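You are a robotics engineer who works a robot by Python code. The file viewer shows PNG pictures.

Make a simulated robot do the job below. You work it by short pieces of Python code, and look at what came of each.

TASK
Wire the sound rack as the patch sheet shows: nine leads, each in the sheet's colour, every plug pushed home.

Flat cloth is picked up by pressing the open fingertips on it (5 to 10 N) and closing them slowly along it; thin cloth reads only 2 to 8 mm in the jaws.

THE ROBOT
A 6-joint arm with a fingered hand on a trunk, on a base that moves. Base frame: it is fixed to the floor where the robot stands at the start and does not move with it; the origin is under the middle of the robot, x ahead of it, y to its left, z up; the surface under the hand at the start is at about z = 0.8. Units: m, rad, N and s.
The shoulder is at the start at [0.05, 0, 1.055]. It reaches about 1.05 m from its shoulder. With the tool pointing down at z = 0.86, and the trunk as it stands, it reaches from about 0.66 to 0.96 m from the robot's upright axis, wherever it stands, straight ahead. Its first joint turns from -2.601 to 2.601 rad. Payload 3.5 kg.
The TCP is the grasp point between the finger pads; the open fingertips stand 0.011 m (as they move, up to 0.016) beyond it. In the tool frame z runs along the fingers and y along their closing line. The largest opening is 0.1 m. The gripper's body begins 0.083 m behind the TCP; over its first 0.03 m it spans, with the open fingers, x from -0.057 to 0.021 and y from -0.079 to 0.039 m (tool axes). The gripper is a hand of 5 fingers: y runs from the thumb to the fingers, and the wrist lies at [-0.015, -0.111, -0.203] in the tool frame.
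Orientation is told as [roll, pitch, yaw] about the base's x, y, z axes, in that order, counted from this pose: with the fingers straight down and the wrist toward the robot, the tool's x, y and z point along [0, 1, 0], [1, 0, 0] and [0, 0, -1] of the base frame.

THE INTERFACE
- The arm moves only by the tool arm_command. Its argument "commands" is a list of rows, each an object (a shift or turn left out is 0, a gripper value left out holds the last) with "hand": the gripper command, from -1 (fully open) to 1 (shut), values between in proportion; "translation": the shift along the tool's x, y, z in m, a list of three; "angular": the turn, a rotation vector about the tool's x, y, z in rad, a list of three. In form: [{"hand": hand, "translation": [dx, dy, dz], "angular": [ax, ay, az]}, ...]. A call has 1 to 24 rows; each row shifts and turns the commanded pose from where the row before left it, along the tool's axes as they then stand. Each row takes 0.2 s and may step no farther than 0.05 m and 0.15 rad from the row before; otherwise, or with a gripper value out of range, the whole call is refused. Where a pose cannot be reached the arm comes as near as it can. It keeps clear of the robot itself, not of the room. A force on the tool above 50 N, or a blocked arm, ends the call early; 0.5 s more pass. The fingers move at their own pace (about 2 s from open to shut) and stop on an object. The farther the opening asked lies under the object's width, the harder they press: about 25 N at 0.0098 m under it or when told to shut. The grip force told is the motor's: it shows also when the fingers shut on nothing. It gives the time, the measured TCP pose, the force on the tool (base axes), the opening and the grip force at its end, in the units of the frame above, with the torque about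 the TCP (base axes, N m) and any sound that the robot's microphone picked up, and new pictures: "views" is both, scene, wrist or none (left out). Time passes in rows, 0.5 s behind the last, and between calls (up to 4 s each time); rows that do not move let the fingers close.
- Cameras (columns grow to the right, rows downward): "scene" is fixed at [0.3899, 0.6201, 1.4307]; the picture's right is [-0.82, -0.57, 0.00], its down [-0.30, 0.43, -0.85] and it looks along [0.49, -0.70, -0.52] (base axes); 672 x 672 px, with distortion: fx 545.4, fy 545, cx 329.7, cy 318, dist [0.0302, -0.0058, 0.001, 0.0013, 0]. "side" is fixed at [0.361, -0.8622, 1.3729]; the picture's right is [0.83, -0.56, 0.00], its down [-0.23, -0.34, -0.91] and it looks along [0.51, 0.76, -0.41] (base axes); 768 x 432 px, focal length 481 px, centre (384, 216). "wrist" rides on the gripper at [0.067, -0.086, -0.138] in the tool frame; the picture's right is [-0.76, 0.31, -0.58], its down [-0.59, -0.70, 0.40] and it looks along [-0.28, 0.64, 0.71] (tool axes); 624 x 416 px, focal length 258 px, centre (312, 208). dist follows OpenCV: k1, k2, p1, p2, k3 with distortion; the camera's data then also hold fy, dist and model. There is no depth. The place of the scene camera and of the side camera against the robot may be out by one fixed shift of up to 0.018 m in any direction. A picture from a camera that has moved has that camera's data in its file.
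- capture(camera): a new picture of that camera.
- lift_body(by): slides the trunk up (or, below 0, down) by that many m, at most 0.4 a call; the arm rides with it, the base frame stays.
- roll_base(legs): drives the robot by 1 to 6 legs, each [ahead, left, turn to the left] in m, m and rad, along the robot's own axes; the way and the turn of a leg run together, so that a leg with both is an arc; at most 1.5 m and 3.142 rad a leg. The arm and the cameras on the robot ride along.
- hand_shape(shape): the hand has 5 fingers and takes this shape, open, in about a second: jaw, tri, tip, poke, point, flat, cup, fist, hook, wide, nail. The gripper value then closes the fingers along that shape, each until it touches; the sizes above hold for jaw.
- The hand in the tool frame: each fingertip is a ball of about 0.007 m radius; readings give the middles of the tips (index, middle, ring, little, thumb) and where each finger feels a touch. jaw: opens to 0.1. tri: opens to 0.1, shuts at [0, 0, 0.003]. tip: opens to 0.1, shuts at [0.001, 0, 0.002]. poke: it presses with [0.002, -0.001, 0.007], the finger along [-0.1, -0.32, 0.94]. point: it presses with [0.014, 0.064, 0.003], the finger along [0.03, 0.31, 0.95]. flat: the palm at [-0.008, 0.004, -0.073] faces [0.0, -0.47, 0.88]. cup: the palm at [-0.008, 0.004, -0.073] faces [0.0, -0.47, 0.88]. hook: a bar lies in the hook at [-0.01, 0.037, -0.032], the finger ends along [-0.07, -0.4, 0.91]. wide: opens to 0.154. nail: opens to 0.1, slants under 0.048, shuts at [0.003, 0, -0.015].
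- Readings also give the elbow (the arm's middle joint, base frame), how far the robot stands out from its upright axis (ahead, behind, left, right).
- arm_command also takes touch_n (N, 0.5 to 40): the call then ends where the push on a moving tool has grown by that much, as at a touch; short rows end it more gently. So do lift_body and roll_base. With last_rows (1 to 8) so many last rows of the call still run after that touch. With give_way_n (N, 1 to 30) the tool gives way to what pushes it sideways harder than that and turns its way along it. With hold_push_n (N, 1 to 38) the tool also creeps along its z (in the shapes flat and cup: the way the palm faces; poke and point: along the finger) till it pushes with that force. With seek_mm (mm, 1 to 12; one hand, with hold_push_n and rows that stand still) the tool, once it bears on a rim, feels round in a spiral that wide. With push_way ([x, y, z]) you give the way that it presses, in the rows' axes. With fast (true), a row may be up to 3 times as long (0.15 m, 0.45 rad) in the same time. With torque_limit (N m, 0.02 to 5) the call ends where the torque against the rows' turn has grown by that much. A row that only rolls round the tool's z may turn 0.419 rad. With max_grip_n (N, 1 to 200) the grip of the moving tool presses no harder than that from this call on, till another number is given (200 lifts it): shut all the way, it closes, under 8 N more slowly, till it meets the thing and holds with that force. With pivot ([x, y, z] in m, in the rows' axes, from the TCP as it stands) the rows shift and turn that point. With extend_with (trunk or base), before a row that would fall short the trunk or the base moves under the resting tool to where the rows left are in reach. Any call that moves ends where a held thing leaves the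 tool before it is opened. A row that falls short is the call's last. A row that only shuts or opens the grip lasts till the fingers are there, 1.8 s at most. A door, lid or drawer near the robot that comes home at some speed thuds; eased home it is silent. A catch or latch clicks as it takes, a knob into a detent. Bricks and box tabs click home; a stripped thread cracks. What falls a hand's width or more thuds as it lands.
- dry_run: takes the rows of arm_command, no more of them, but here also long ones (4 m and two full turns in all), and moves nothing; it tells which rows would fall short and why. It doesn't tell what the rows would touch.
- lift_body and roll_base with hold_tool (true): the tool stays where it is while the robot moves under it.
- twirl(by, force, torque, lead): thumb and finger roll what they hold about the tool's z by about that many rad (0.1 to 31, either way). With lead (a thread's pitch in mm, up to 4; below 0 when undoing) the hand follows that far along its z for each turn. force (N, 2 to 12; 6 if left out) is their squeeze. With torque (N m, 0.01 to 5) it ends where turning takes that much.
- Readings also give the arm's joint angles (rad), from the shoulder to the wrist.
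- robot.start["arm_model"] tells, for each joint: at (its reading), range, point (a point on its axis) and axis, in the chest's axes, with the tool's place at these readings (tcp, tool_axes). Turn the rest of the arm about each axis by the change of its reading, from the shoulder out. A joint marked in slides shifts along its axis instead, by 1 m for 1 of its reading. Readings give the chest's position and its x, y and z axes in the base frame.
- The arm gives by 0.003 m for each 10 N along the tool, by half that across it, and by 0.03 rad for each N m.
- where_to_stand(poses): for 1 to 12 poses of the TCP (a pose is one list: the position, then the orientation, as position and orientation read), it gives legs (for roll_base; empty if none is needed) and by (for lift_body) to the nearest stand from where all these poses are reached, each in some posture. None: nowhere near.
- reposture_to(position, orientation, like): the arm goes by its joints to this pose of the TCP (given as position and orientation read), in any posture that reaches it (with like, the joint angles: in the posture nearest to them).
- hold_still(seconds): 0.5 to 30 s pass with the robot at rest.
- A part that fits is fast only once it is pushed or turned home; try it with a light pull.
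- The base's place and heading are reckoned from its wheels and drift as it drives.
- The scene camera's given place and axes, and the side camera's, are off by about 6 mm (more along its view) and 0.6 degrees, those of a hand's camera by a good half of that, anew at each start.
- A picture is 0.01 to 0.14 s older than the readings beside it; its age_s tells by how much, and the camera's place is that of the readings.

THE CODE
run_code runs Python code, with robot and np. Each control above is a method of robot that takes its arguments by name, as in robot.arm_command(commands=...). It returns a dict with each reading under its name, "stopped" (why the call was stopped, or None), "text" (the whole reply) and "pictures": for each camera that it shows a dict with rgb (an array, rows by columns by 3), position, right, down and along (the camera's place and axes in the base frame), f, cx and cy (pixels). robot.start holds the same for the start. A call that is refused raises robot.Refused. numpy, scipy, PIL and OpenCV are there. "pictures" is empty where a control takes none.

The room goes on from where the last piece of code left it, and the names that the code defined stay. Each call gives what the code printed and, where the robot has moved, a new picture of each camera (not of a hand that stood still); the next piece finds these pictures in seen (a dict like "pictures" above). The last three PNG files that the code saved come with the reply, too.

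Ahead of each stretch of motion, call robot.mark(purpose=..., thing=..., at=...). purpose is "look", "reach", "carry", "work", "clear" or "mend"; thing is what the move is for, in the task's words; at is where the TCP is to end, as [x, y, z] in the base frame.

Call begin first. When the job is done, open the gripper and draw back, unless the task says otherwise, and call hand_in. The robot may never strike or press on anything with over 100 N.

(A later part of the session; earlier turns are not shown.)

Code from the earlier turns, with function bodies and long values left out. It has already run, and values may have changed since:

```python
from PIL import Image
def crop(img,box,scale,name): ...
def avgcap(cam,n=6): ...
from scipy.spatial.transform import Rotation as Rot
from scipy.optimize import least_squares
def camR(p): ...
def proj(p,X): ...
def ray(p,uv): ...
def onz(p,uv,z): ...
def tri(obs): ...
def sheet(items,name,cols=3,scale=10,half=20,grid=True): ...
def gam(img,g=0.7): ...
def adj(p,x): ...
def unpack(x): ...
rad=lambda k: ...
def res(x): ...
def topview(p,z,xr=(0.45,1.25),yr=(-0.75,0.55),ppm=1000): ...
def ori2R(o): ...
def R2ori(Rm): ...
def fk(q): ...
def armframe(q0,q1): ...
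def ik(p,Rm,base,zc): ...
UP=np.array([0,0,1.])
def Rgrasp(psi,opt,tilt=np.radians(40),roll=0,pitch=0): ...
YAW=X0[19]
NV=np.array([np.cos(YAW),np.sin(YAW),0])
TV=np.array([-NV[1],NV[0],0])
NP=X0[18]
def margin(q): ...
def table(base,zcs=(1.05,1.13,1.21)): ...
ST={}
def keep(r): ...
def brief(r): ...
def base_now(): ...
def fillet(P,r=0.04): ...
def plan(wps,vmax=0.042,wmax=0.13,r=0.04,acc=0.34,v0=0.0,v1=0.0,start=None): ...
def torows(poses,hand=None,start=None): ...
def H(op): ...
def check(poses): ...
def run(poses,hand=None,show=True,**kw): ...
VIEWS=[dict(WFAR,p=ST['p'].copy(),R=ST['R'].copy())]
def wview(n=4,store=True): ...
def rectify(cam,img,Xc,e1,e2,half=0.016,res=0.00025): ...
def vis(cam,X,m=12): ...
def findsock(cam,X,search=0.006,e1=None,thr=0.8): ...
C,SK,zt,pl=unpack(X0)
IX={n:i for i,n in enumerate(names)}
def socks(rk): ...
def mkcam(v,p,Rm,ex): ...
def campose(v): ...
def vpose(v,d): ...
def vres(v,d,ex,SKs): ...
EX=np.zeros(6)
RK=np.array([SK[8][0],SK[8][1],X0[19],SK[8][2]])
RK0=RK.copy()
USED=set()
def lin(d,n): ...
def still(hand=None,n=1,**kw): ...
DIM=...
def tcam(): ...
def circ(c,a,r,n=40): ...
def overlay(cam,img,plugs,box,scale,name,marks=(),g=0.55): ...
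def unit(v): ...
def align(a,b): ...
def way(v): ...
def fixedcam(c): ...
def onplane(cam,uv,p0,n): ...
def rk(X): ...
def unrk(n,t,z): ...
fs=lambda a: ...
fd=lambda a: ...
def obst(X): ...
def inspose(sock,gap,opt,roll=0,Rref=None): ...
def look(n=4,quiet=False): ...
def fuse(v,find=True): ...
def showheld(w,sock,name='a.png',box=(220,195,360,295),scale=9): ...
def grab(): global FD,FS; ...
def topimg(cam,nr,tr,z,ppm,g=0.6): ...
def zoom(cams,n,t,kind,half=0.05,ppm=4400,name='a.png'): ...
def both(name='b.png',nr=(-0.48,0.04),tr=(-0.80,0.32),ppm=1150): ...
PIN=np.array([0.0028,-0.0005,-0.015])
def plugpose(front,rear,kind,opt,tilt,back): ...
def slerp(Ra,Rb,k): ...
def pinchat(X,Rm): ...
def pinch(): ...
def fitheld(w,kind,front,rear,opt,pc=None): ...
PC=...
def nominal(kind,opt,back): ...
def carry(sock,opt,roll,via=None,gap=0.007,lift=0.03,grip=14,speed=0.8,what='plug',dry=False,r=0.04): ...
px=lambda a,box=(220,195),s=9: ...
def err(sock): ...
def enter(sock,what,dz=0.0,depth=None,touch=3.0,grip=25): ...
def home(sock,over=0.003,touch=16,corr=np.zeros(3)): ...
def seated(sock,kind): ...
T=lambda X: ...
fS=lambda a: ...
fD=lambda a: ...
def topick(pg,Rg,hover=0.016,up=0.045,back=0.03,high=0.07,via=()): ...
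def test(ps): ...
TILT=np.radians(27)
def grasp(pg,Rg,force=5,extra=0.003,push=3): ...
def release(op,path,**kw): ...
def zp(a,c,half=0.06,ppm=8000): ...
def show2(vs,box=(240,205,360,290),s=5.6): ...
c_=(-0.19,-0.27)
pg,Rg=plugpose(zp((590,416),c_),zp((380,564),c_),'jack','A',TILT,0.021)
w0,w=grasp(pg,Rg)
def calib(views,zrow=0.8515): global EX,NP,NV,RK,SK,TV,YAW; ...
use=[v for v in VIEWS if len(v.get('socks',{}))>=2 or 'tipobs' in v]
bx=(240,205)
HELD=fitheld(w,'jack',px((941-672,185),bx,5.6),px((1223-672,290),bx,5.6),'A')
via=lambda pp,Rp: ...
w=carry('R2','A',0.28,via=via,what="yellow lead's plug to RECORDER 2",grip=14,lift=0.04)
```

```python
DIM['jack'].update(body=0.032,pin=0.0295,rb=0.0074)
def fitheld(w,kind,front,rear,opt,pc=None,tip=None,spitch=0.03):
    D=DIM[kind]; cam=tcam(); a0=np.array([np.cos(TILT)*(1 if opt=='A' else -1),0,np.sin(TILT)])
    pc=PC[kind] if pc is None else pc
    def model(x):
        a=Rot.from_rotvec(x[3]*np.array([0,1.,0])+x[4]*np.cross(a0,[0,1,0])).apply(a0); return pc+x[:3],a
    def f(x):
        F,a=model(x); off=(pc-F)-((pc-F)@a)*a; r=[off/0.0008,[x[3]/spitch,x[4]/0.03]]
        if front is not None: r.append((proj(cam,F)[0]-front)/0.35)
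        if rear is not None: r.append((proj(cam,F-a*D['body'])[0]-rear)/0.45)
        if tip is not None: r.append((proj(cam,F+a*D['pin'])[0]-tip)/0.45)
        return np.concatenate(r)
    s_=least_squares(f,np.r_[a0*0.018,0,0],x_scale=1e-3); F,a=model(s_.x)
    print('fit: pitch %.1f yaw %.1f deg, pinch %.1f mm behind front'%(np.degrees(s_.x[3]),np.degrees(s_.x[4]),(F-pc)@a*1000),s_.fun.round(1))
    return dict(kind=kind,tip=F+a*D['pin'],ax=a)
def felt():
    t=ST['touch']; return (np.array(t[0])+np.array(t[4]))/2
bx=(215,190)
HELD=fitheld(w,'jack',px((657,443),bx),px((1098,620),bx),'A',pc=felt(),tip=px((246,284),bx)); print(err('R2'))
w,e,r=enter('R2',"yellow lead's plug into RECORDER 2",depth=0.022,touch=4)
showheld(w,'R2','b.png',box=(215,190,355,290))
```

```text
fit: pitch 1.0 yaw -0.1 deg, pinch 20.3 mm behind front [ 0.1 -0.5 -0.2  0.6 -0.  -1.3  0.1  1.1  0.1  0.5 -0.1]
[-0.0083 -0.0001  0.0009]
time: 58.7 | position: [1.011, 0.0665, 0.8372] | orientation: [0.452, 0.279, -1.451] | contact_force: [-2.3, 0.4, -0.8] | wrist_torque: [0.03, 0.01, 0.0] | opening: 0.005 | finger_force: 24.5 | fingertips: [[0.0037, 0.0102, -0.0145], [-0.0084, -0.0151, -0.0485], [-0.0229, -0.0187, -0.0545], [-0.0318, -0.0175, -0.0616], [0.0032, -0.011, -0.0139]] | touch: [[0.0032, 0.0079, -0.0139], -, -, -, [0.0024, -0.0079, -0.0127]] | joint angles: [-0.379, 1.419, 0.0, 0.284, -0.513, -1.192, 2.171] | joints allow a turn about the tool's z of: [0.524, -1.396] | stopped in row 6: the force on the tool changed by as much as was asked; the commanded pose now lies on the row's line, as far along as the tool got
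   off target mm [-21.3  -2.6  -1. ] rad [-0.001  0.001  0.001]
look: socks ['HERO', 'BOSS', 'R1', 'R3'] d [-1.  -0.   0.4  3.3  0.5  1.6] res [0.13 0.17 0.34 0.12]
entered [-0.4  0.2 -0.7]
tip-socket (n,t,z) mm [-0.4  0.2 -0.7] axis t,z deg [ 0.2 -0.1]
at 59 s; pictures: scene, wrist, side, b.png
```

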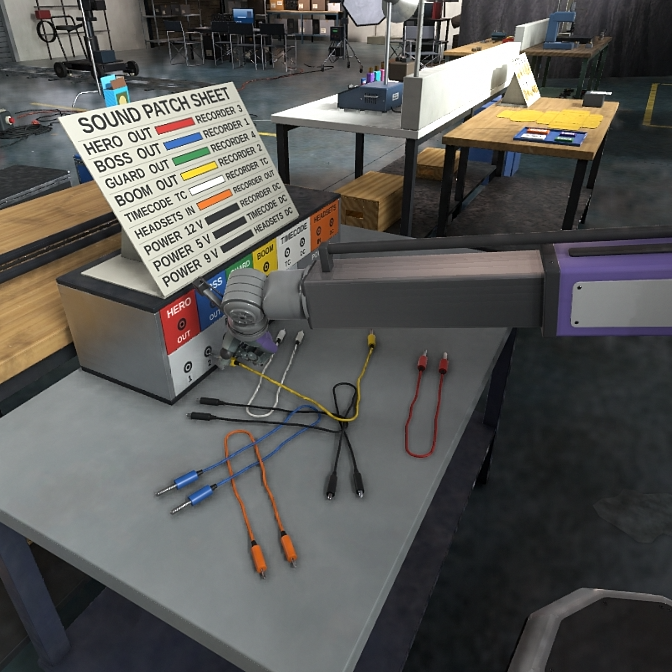

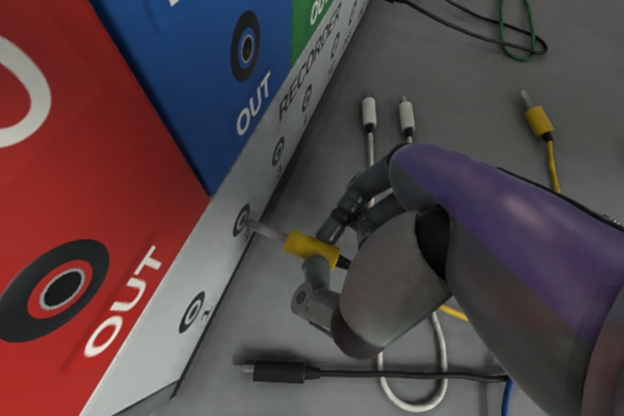

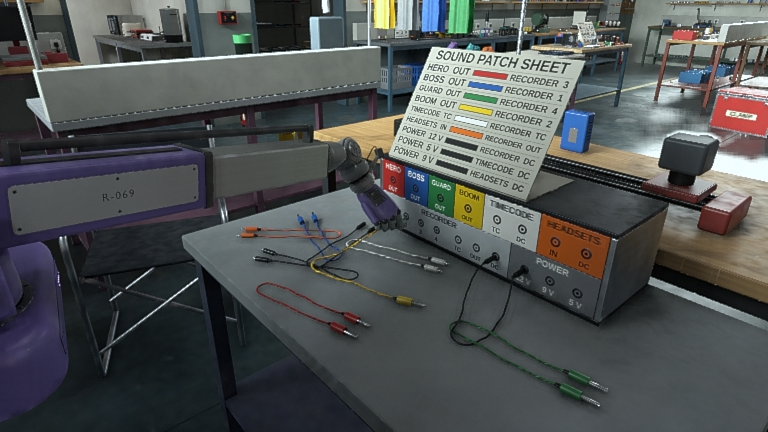

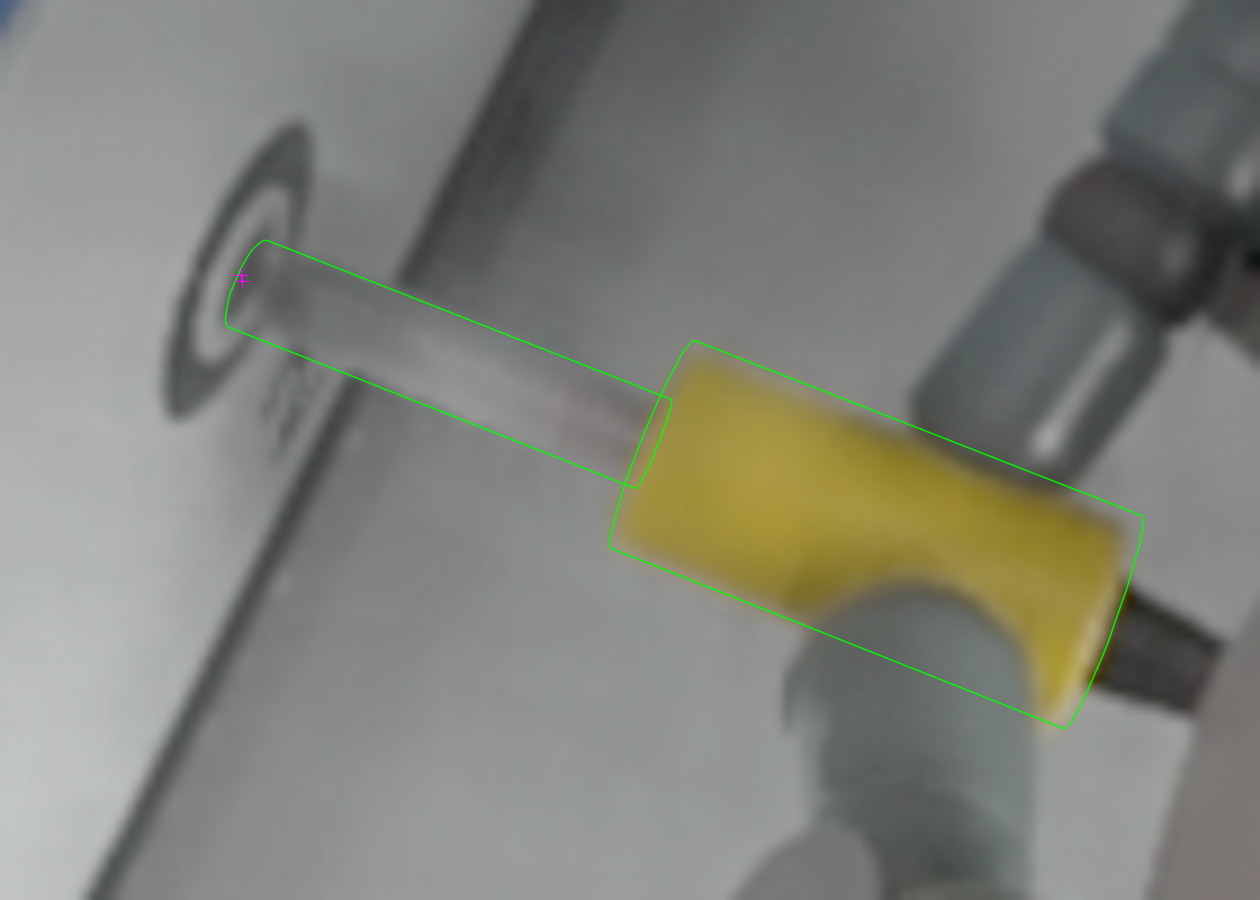

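```python
print(ST['time'], ST['p'], HELD)
FS=fixedcam('scene'); FD=fixedcam('side'); FS['rgb']=avgcap('scene',5)['rgb']; FD['rgb']=avgcap('side',5)['rgb']
def heldworld(): return (ST['p']+ST['R']@HELD['tip'],ST['R']@HELD['ax'],HELD['kind'])
def fixedheld(sock,name='a.png',half=20,s=16):
    rows=[]
    for c in (FS,FD):
        u,v=proj(c,SK[IX[sock]]-0.02*NV)[0].round().astype(int); box=(u-half,v-half+4,u+half,v+half-4)
        rows.append(np.hstack([overlay(c,c['rgb'],[],box,s,None,g=0.8),overlay(c,c['rgb'],[heldworld()],box,s,None,marks=[SK[IX[sock]]],g=0.8)]))
    Image.fromarray(np.vstack(rows)).save(name)
fixedheld('R2')
w=VIEWS[-1]; crop(gam(w['rgb'],0.6),(228,198,278,244),22,'b.png')
```

```text
58.7 [1.01   0.0665 0.8376] {'kind': 'jack', 'tip': array([ 0.0486, -0.001 ,  0.0086]), 'ax': array([ 0.8988, -0.001 ,  0.4383])}
at 59 s; pictures: a.png, b.png
```

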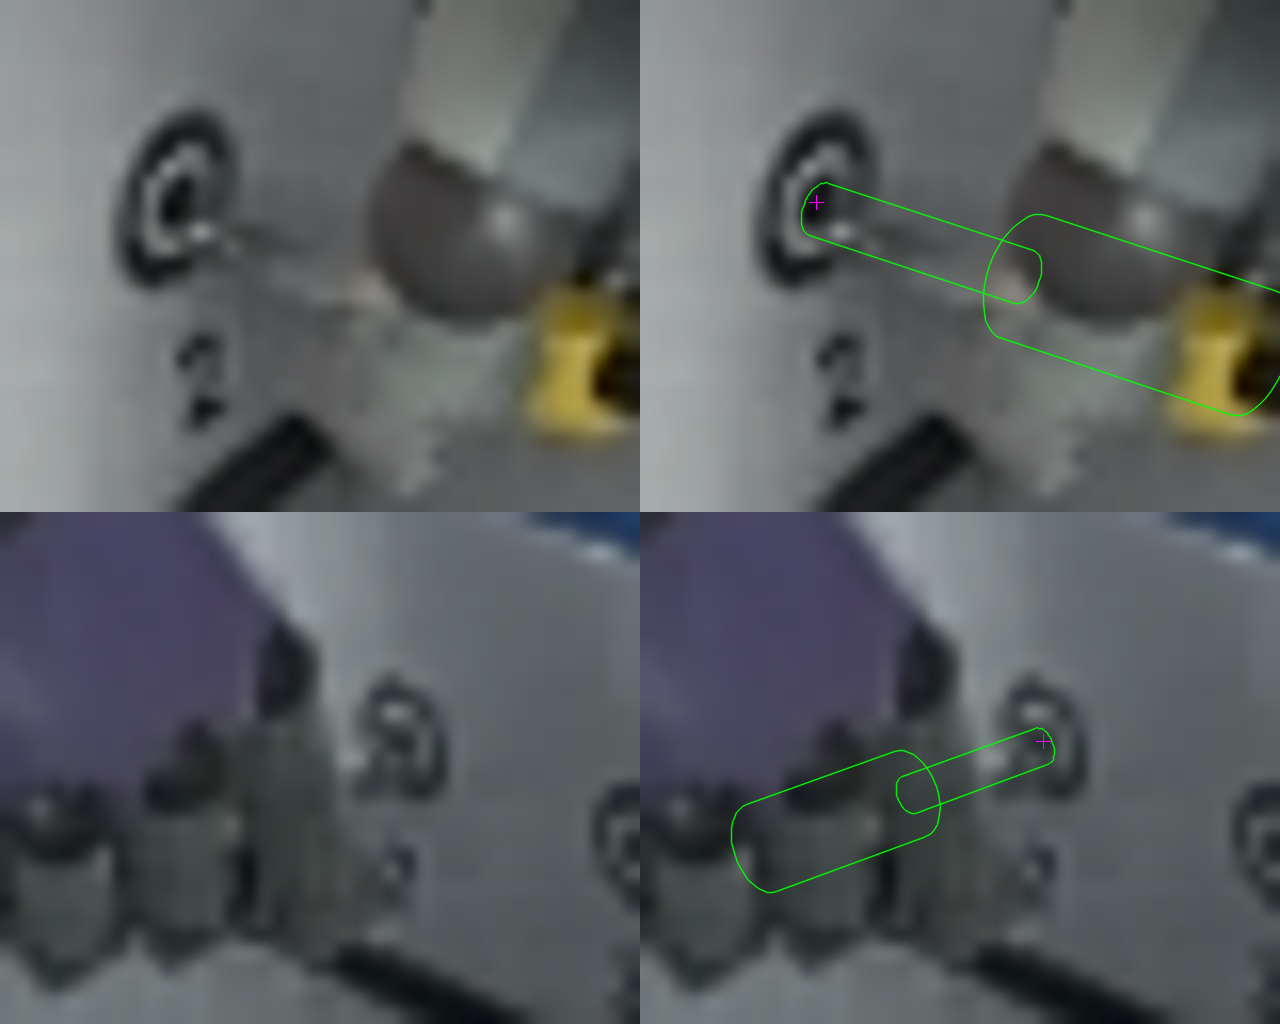

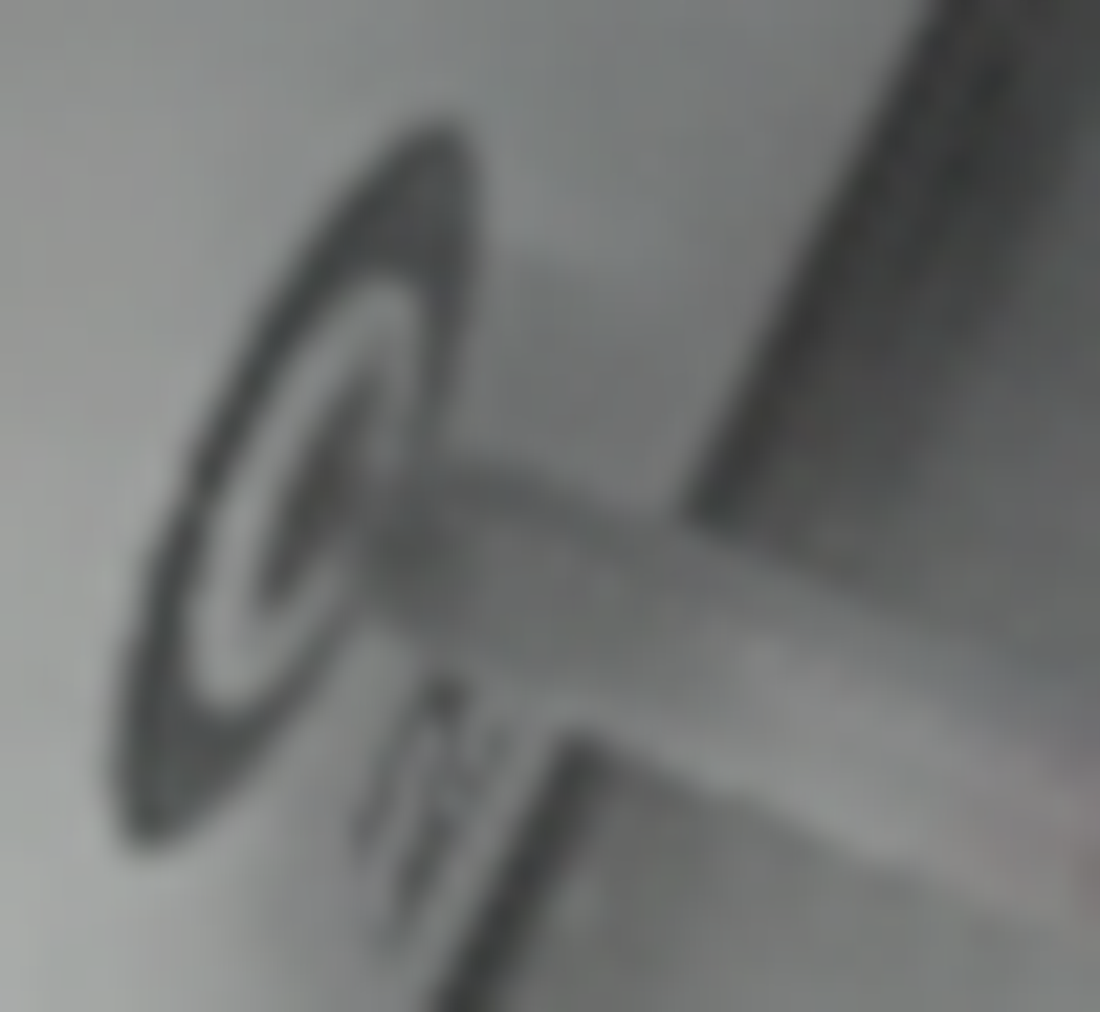

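```python
def deepen(Hd,dtip,drear):
    D=DIM[Hd['kind']]; cp=tcam()['position']; a=Hd['tip']; b=a-Hd['ax']*(D['pin']+D['body'])
    a=a+unit(a-cp)*dtip; b=b+unit(b-cp)*drear; return dict(kind=Hd['kind'],tip=a,ax=unit(a-b))
HELD=deepen(HELD,0.0036,0.002); print(HELD,err('R2'))
def enter(sock,what,dz=0.0,depth=None,touch=3.0,grip=25,pre=0.002):
    D=DIM[HELD['kind']]; depth=D['pin']-0.004 if depth is None else depth
    pp,Rp=inspose(sock,pre,None,Rref=ST['R']); pp=pp+dz*UP
    robot.mark(purpose="work",thing=what,at=[float(x) for x in pp+(pre+D['pin'])*NV])
    d=pp-ST['p']; dn=d@NV; lat=d-dn*NV
    if dn>0.001: ps=[(ST['p']+lat*min(1,k*1.6)+dn*NV*k,slerp(ST['R'],Rp,min(1,k*1.6))) for k in (0.35,0.7,1.0)]
    else: ps=[(ST['p']+dn*NV+lat*k,slerp(ST['R'],Rp,k)) for k in (0.2,1.0)]
    s=0
    while s<depth+pre-1e-6:
        s=min(depth+pre,s+(0.0025 if s<0.007 else 0.0048)); ps.append((pp+s*NV,Rp))
    r=run(ps,1.0,touch_n=touch,max_grip_n=grip); w=look(3); e=err(sock); print('entered',(e*1000).round(1)); return w,e,r
w,e,r=enter('R2',"yellow lead's plug into RECORDER 2",depth=0.022,touch=5)
showheld(w,'R2','b.png',box=(215,190,355,290))
```

```text
{'kind': 'jack', 'tip': array([0.0482, 0.0008, 0.0116]), 'ax': array([0.8899, 0.0113, 0.456 ])} [ 0.0006 -0.0007 -0.004 ]
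time: 60.9 | position: [1.0224, 0.0685, 0.8402] | orientation: [0.477, 0.279, -1.435] | contact_force: [2.6, 2.2, 2.1] | wrist_torque: [-0.06, 0.01, 0.08] | opening: 0.0041 | finger_force: 25.1 | fingertips: [[0.0037, 0.0102, -0.0145], [-0.0084, -0.0151, -0.0485], [-0.0229, -0.0187, -0.0545], [-0.0318, -0.0175, -0.0616], [0.0032, -0.011, -0.0139]] | touch: [[0.0037, 0.007, -0.0129], -, -, -, [0.0033, -0.007, -0.0109]] | joint angles: [-0.375, 1.421, 0.0, 0.29, -0.518, -1.166, 2.168] | joints allow a turn about the tool's z of: [0.524, -1.396] | stopped in row 8: the force on the tool changed by as much as was asked; the commanded pose now lies on the row's line, as far along as the tool got
   off target mm [-9.  -1.1 -0.3] rad [-0.003 -0.001  0.004]
look: socks ['HERO', 'BOSS', 'R1'] d [-0.3 -0.8  0.1  3.8  1.4  3.1] res [0.09 0.07 0.32]
entered [12.6 -0.4 -0.2]
tip-socket (n,t,z) mm [12.6 -0.4 -0.2] axis t,z deg [ 0.4 -0. ]
at 61 s; pictures: scene, wrist, side, b.png
```

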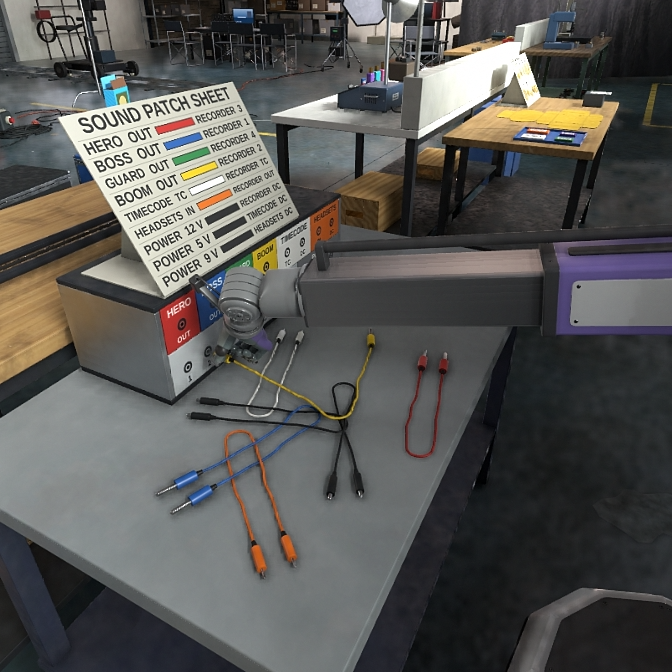

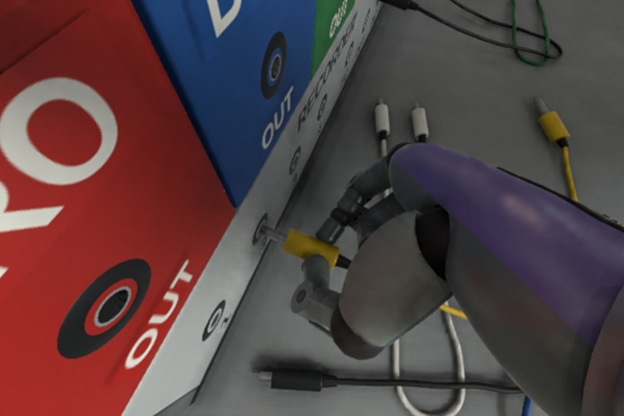

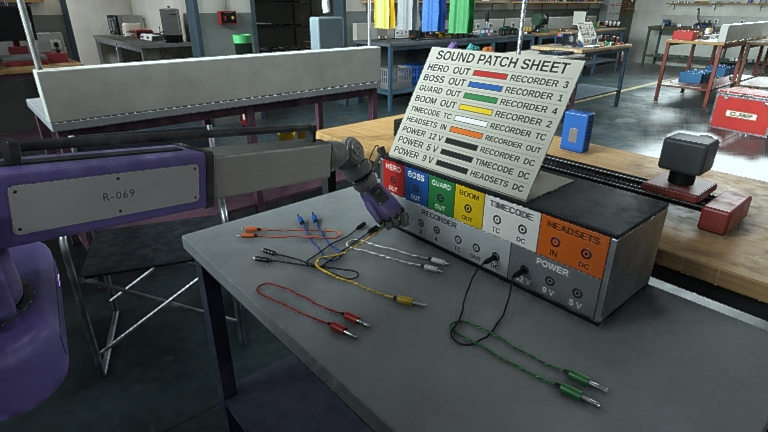

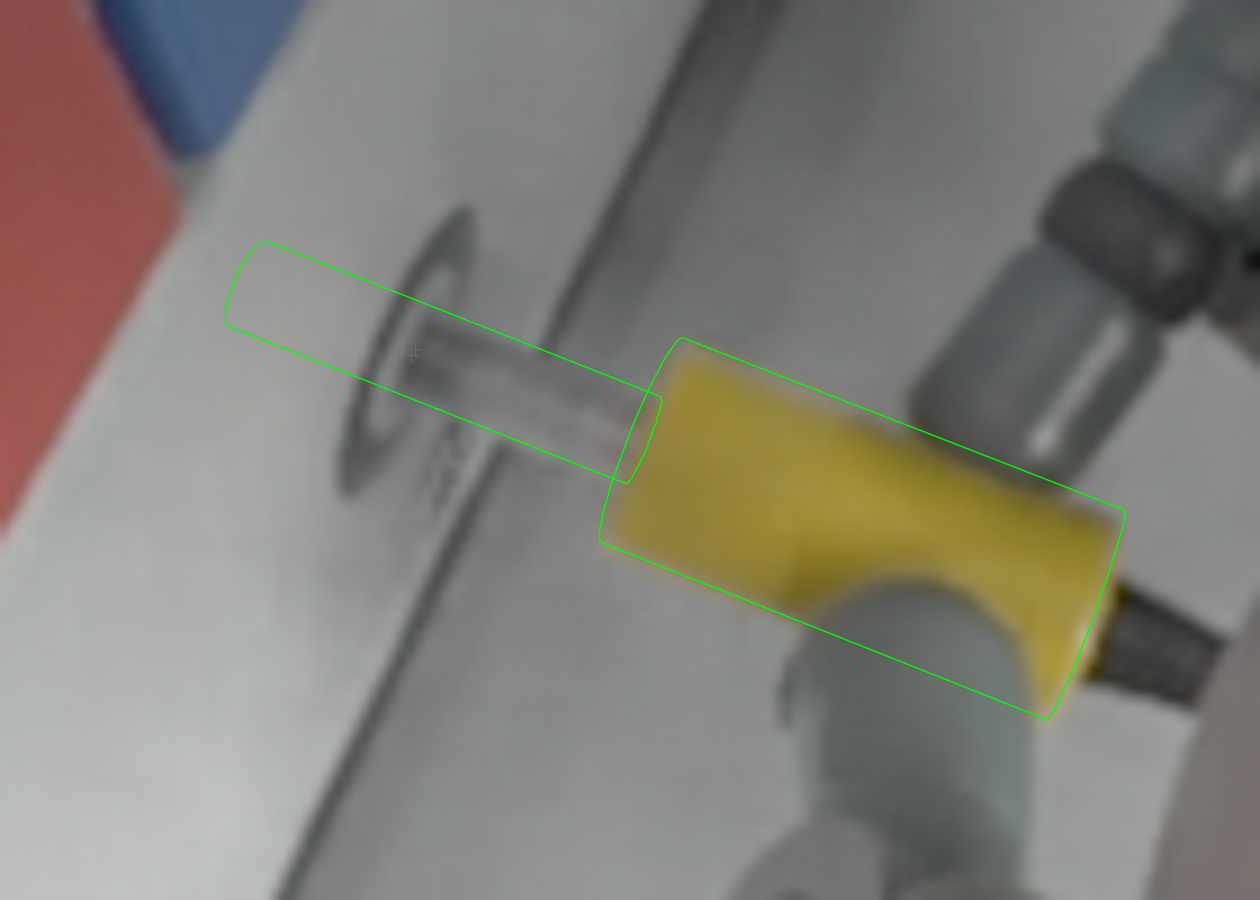

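```python
def home(sock,over=0.006,touch=21,corr=None,box=(215,190,355,290)):
    D=DIM[HELD['kind']]; e=err(sock); rest=D['pin']-e[0]+over; n=max(3,int(np.ceil(rest/0.004)))
    if corr is None:
        F=np.array(ST['contact_force']); corr=(F-(F@NV)*NV)*0.00025
    ps=[(ST['p']+corr*min(1,(i+1)/1.5)+rest*NV*(i+1)/n,ST['R']) for i in range(n)]
    r=run(ps,1.0,touch_n=touch,max_grip_n=25)
    if 'snap' in r['text']: USED.add(sock)
    w=look(3); print('tip-socket',(err(sock)*1000).round(1))
    overlay(w['cam'],w['rgb'],[seated(sock,HELD['kind'])],box,7,'a.png')
    return w,r
w,r=home('R2')
```

```text
time: 62.8 | position: [1.0406, 0.0698, 0.8433] | orientation: [0.475, 0.279, -1.436] | contact_force: [-8.9, -0.2, -1.0] | wrist_torque: [0.04, -0.06, -0.04] | opening: 0.0044 | finger_force: 25.0 | fingertips: [[0.0037, 0.0102, -0.0145], [-0.0084, -0.0151, -0.0485], [-0.0229, -0.0187, -0.0545], [-0.0318, -0.0175, -0.0616], [0.0022, -0.0124, -0.0133]] | touch: [[0.0031, 0.0074, -0.0135], -, -, -, [0.0032, -0.0068, -0.0108]] | joint angles: [-0.37, 1.426, 0.0, 0.309, -0.517, -1.173, 2.162] | joints allow a turn about the tool's z of: [0.175, -1.396] | heard: snap
   off target mm [-4.2 -1.1  2.5] rad [-0.004  0.001 -0.004]
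look: socks [] d [-0.5  1.  -0.7  0.2  1.3 -1.4] res []
tip-socket [30.9  0.3  2. ]
at 63 s; pictures: scene, wrist, side, a.png
```

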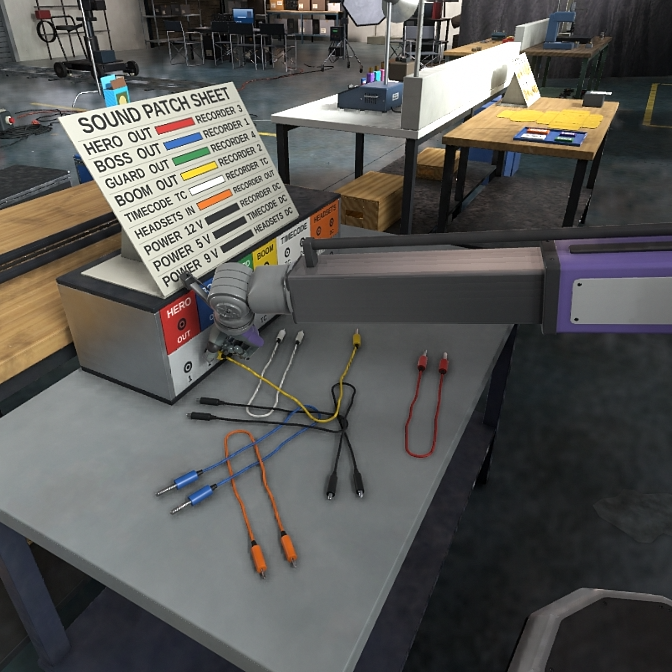

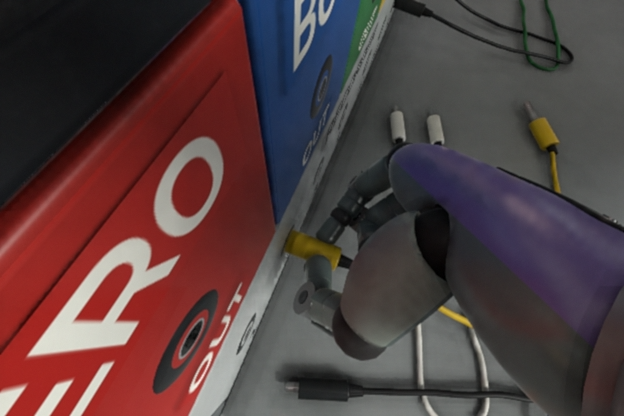

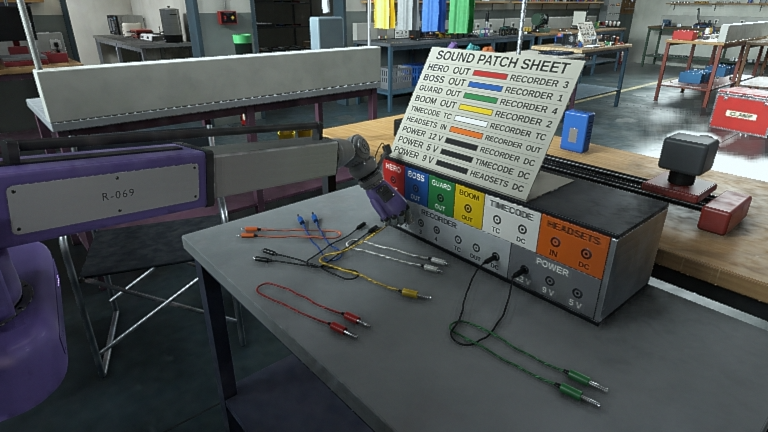

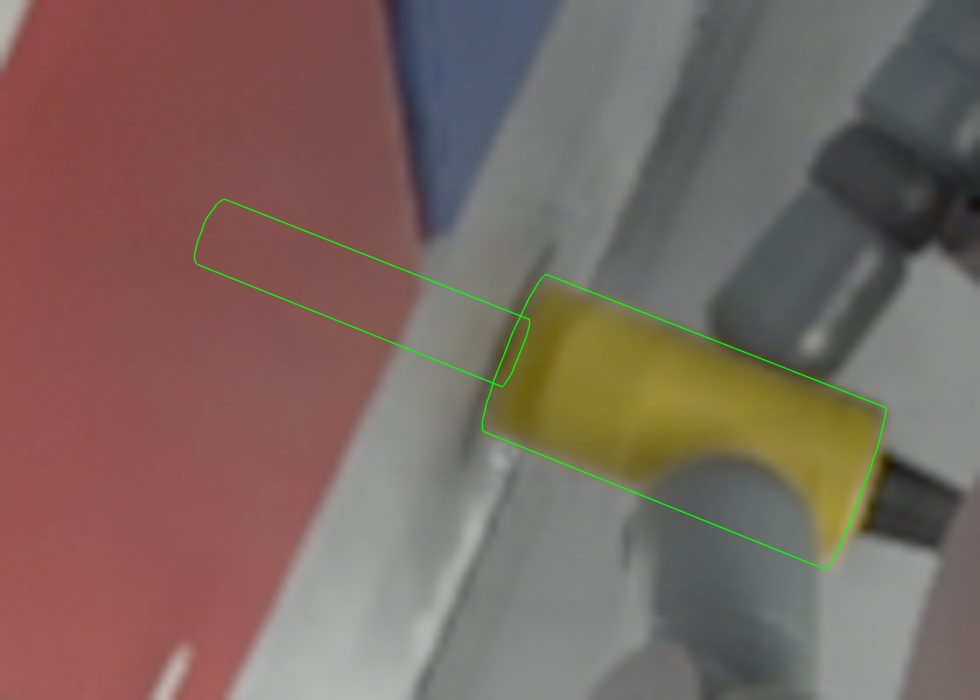

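```python
grab(); both(); zoom([w['cam'],FS,FD],-0.07,-0.23,'mini',half=0.055,ppm=4000)
```

```text
at 64 s; pictures: b.png, a.png
```

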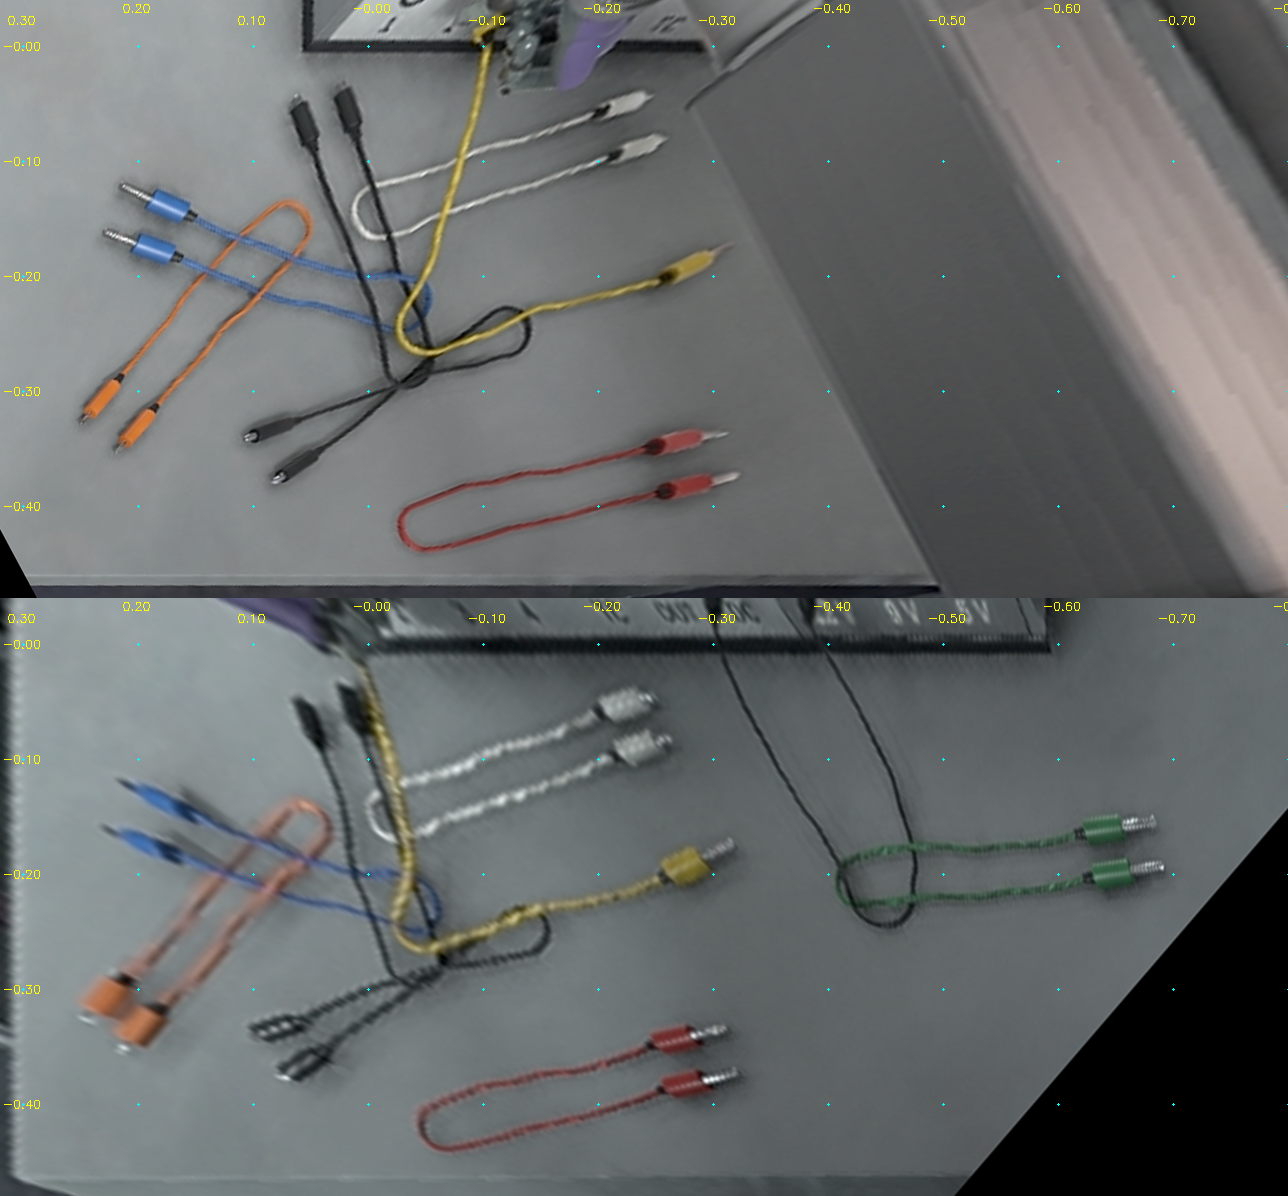

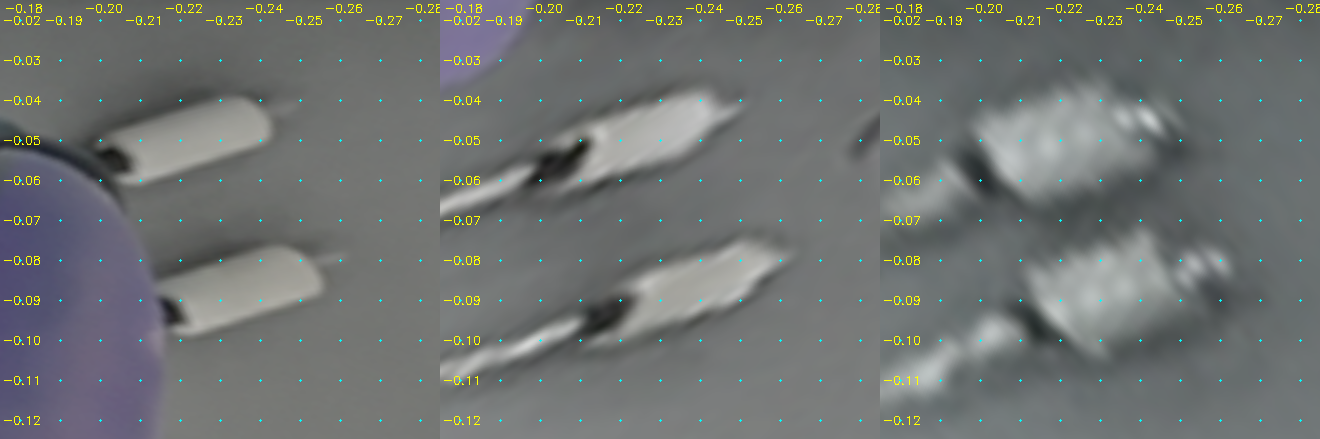

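```python
DIM['mini'].update(body=0.0305,rb=0.0065,pin=0.014); ZG=0.8085
TILT=np.radians(47)
pg,Rg=plugpose((-0.0835,-0.248),(-0.093,-0.2195),'mini','B',TILT,0.020)
path=topick(pg,Rg,hover=0.018,up=0.05,back=0.04,high=0.08)
ok=test(path((ST['p'],ST['R']))+[(pg-0.002*UP,Rg)])
p1,R1_=plugpose((-0.0455,-0.2355),(-0.055,-0.207),'mini','B',TILT,0.020); check([(p1,R1_)])
H0=HELD; HELD=nominal('mini','B',0.020); check([inspose('R_TC',-0.014,'B',0.0)]); HELD=H0
if ok:
    robot.mark(purpose="reach",thing="white lead's outer plug",at=[float(x) for x in pg])
    r=release(0.022,path)
    w=look(); P_=rk(pinch()); print(P_); c_=(round(P_[0],2),round(P_[1],2)); zoom([w['cam']],*c_,'mini',half=0.06,ppm=8000)
    crop(gam(w['rgb'],0.6),(250,170,410,330),7,'b.png')
```

```text
26 rows; clear {'rack': (0.023, 'thumbip'), 'sheet': (0.024, 'cam'), 'table': (-0.0, 'thumbip')} slide 0.184..0.302 q5 -1.22..-0.53 |q4| 0.94 |q6| 2.16 dq 0.14
every row is in reach
1 rows; clear {'rack': (0.006, 'idxpip'), 'sheet': (0.11, 'litk'), 'table': (0.002, 'thumbip')} slide 0.237..0.237 q5 -0.55..-0.55 |q4| 0.93 |q6| 0.09 dq 0.00
1 rows; clear {'rack': (0.005, 'litp'), 'sheet': (0.066, 'palm'), 'table': (0.046, 'thumbip')} slide 0.289..0.289 q5 -0.99..-0.99 |q4| 1.02 |q6| 2.51 dq 0.00
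25 rows; clear {'rack': (0.023, 'thumbip'), 'sheet': (0.024, 'cam'), 'table': (0.02, 'thumbip')} slide 0.184..0.302 q5 -1.22..-0.55 |q4| 0.91 |q6| 2.16 dq 0.14
time: 70.6 | position: [0.9971, -0.1239, 0.8163] | orientation: [-0.819, -0.002, 0.439] | contact_force: [1.0, 0.8, -0.7] | wrist_torque: [-0.01, 0.0, -0.01] | opening: 0.0228 | finger_force: 0.1 | fingertips: [[0.0035, 0.0188, -0.0144], [-0.0084, -0.012, -0.0332], [-0.023, -0.0174, -0.0408], [-0.033, -0.0155, -0.0488], [0.0023, -0.0198, -0.0156]] | joint angles: [-0.185, 1.288, 0.0, 0.195, -0.913, -0.545, 0.075] | joints allow a turn about the tool's z of: [1.92, -1.745]
   off target mm [ 1.6  1.9 -2. ]
look: socks ['TC_DC', 'HS_IN', 'R4', 'P5'] d [-2.4 -1.4 -0.8  0.3 -1.8 -0.3] res [0.19 0.11 0.04 0.07]
[-0.0905 -0.2286  0.8237]
at 71 s; pictures: scene, wrist, side, a.png, b.png
```

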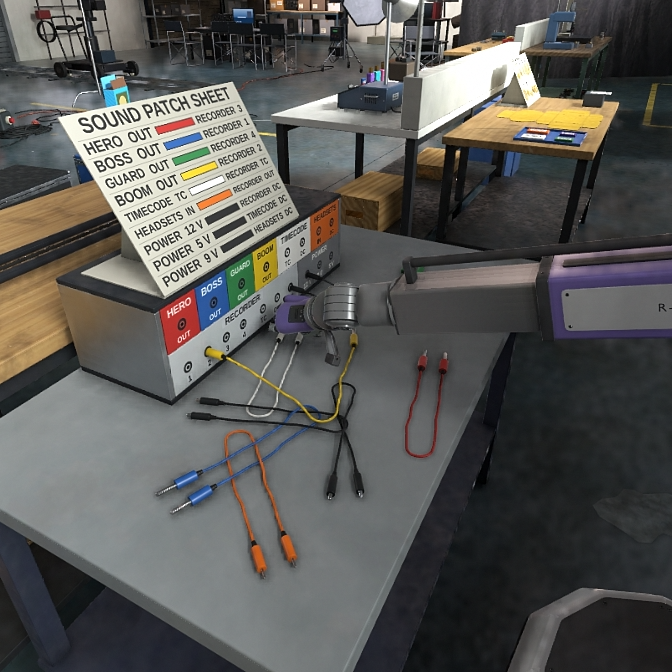

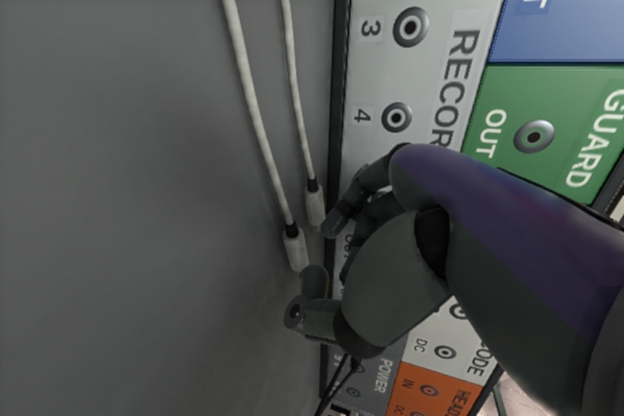

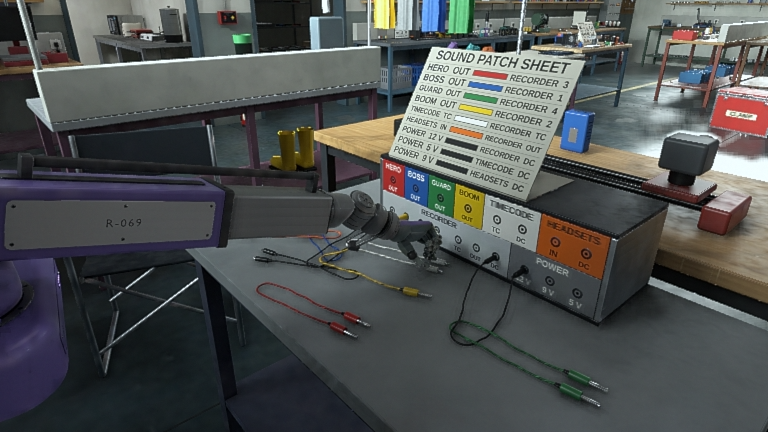

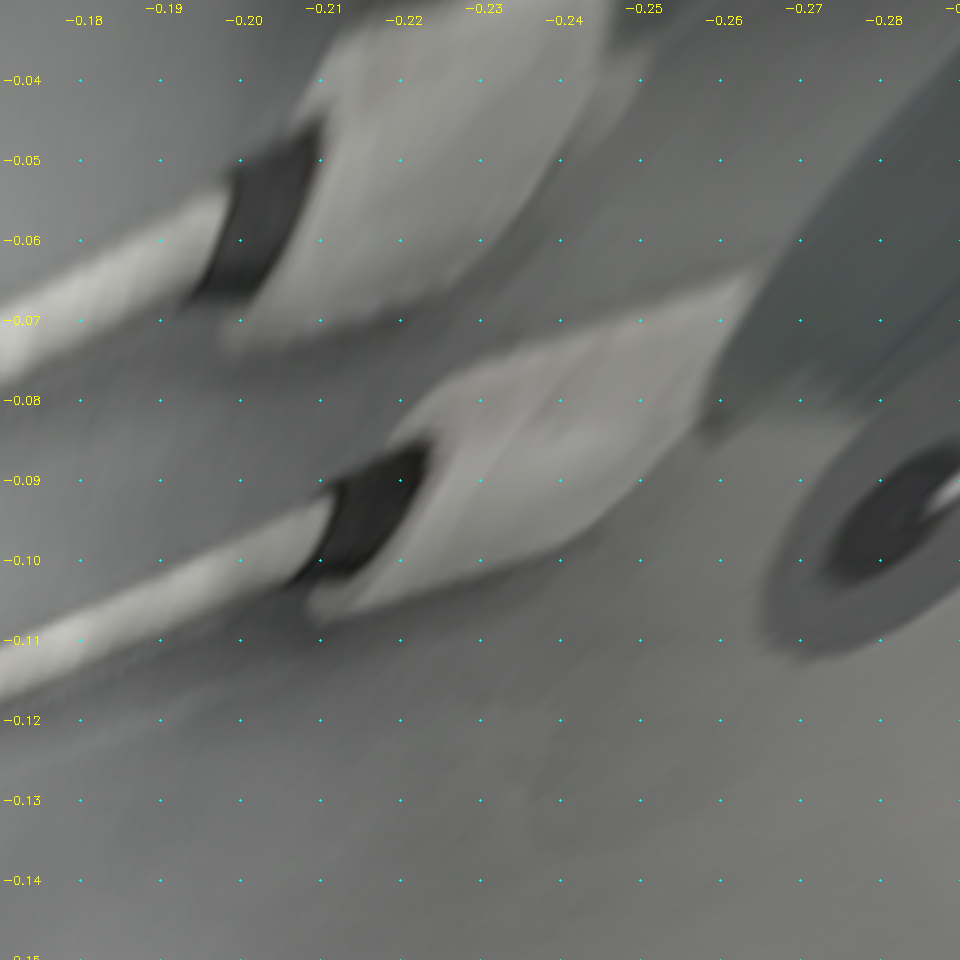

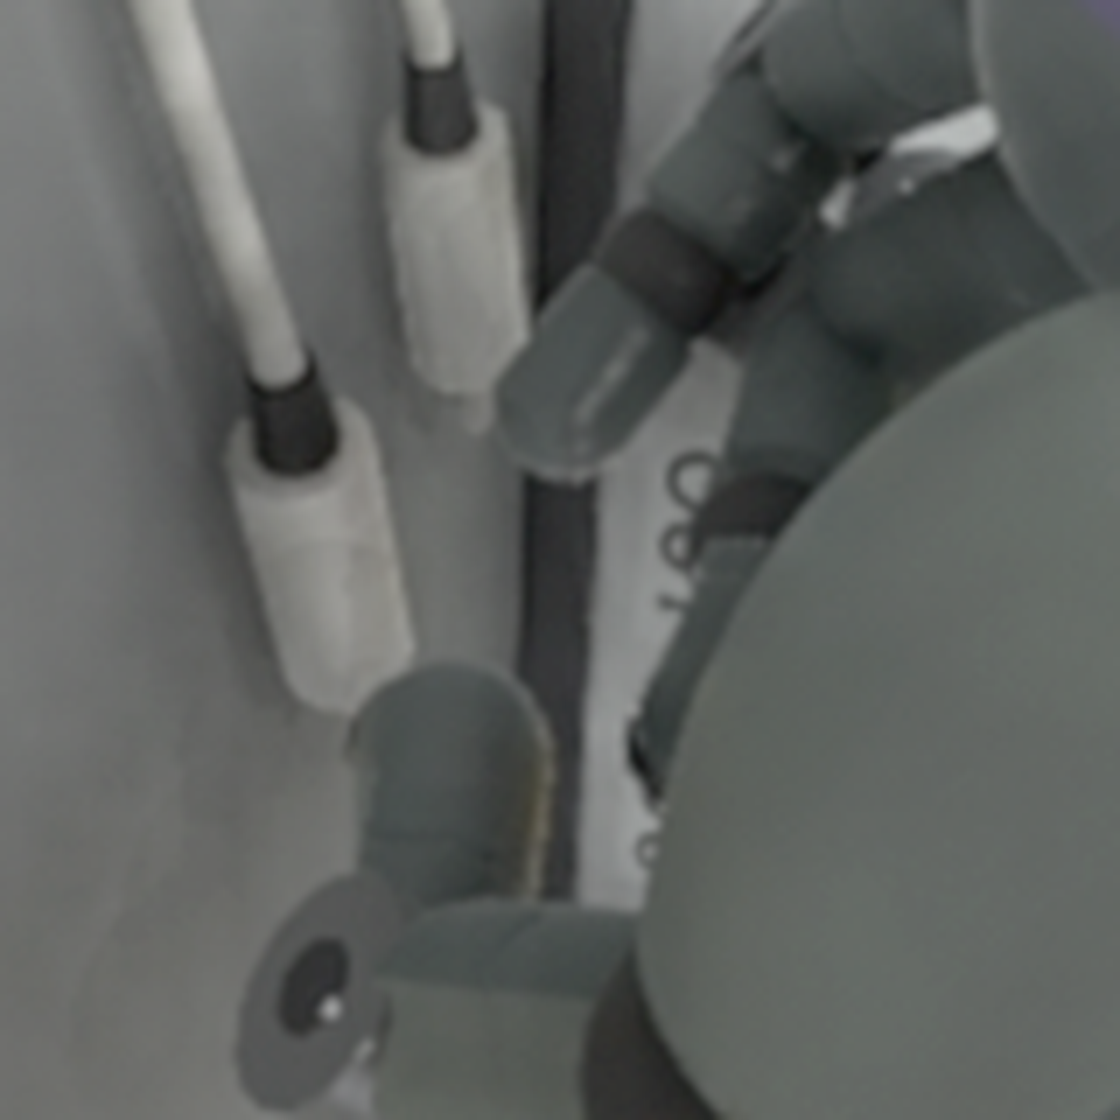

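```python
pg,Rg=plugpose((-0.0835,-0.2475),(-0.093,-0.219),'mini','B',TILT,0.020)
w0,w=grasp(pg,Rg)
PCB={'mini':np.array([0.0045,-0.0004,-0.0135]),'jack':np.array([0.0035,-0.0004,-0.0145])}
def nominal(kind,opt,back):
    a=np.array([np.cos(TILT)*(1 if opt=='A' else -1),0,np.sin(TILT)]); return dict(kind=kind,tip=(PC if opt=='A' else PCB)[kind]+a*(back+DIM[kind]['pin']),ax=a)
HELD=nominal('mini','B',0.020); show2((w0,w),box=(285,210,360,305),s=9)
```

```text
down: [0.9968, -0.1251, 0.8019] [-0.8, -0.5, 1.4] [[0.0022, 0.0348, -0.0251], None, None, None, None] stopped in row 4: the force on
pinch [-0.0913 -0.2288  0.8087]
time: 74.2 | position: [0.9967, -0.1253, 0.8015] | orientation: [-0.818, -0.004, 0.44] | contact_force: [-1.2, -0.3, 3.6] | mean force: [-0.41, -0.35, 3.19] | wrist_torque: [0.04, 0.03, 0.01] | opening: 0.0059 | finger_force: 5.2 | fingertips: [[0.0043, 0.0102, -0.0157], [-0.0079, -0.0162, -0.0438], [-0.023, -0.018, -0.0508], [-0.0322, -0.0165, -0.0588], [0.0026, -0.0118, -0.0142]] | touch: [[0.005, 0.0064, -0.0139], -, -, -, [0.003, -0.0063, -0.0119]] | joint angles: [-0.185, 1.265, 0.0, 0.199, -0.939, -0.531, 0.108] | joints allow a turn about the tool's z of: [1.745, -1.745]
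pinch [-0.0913 -0.229   0.8083]
at 74 s; pictures: scene, wrist, side, a.png
```

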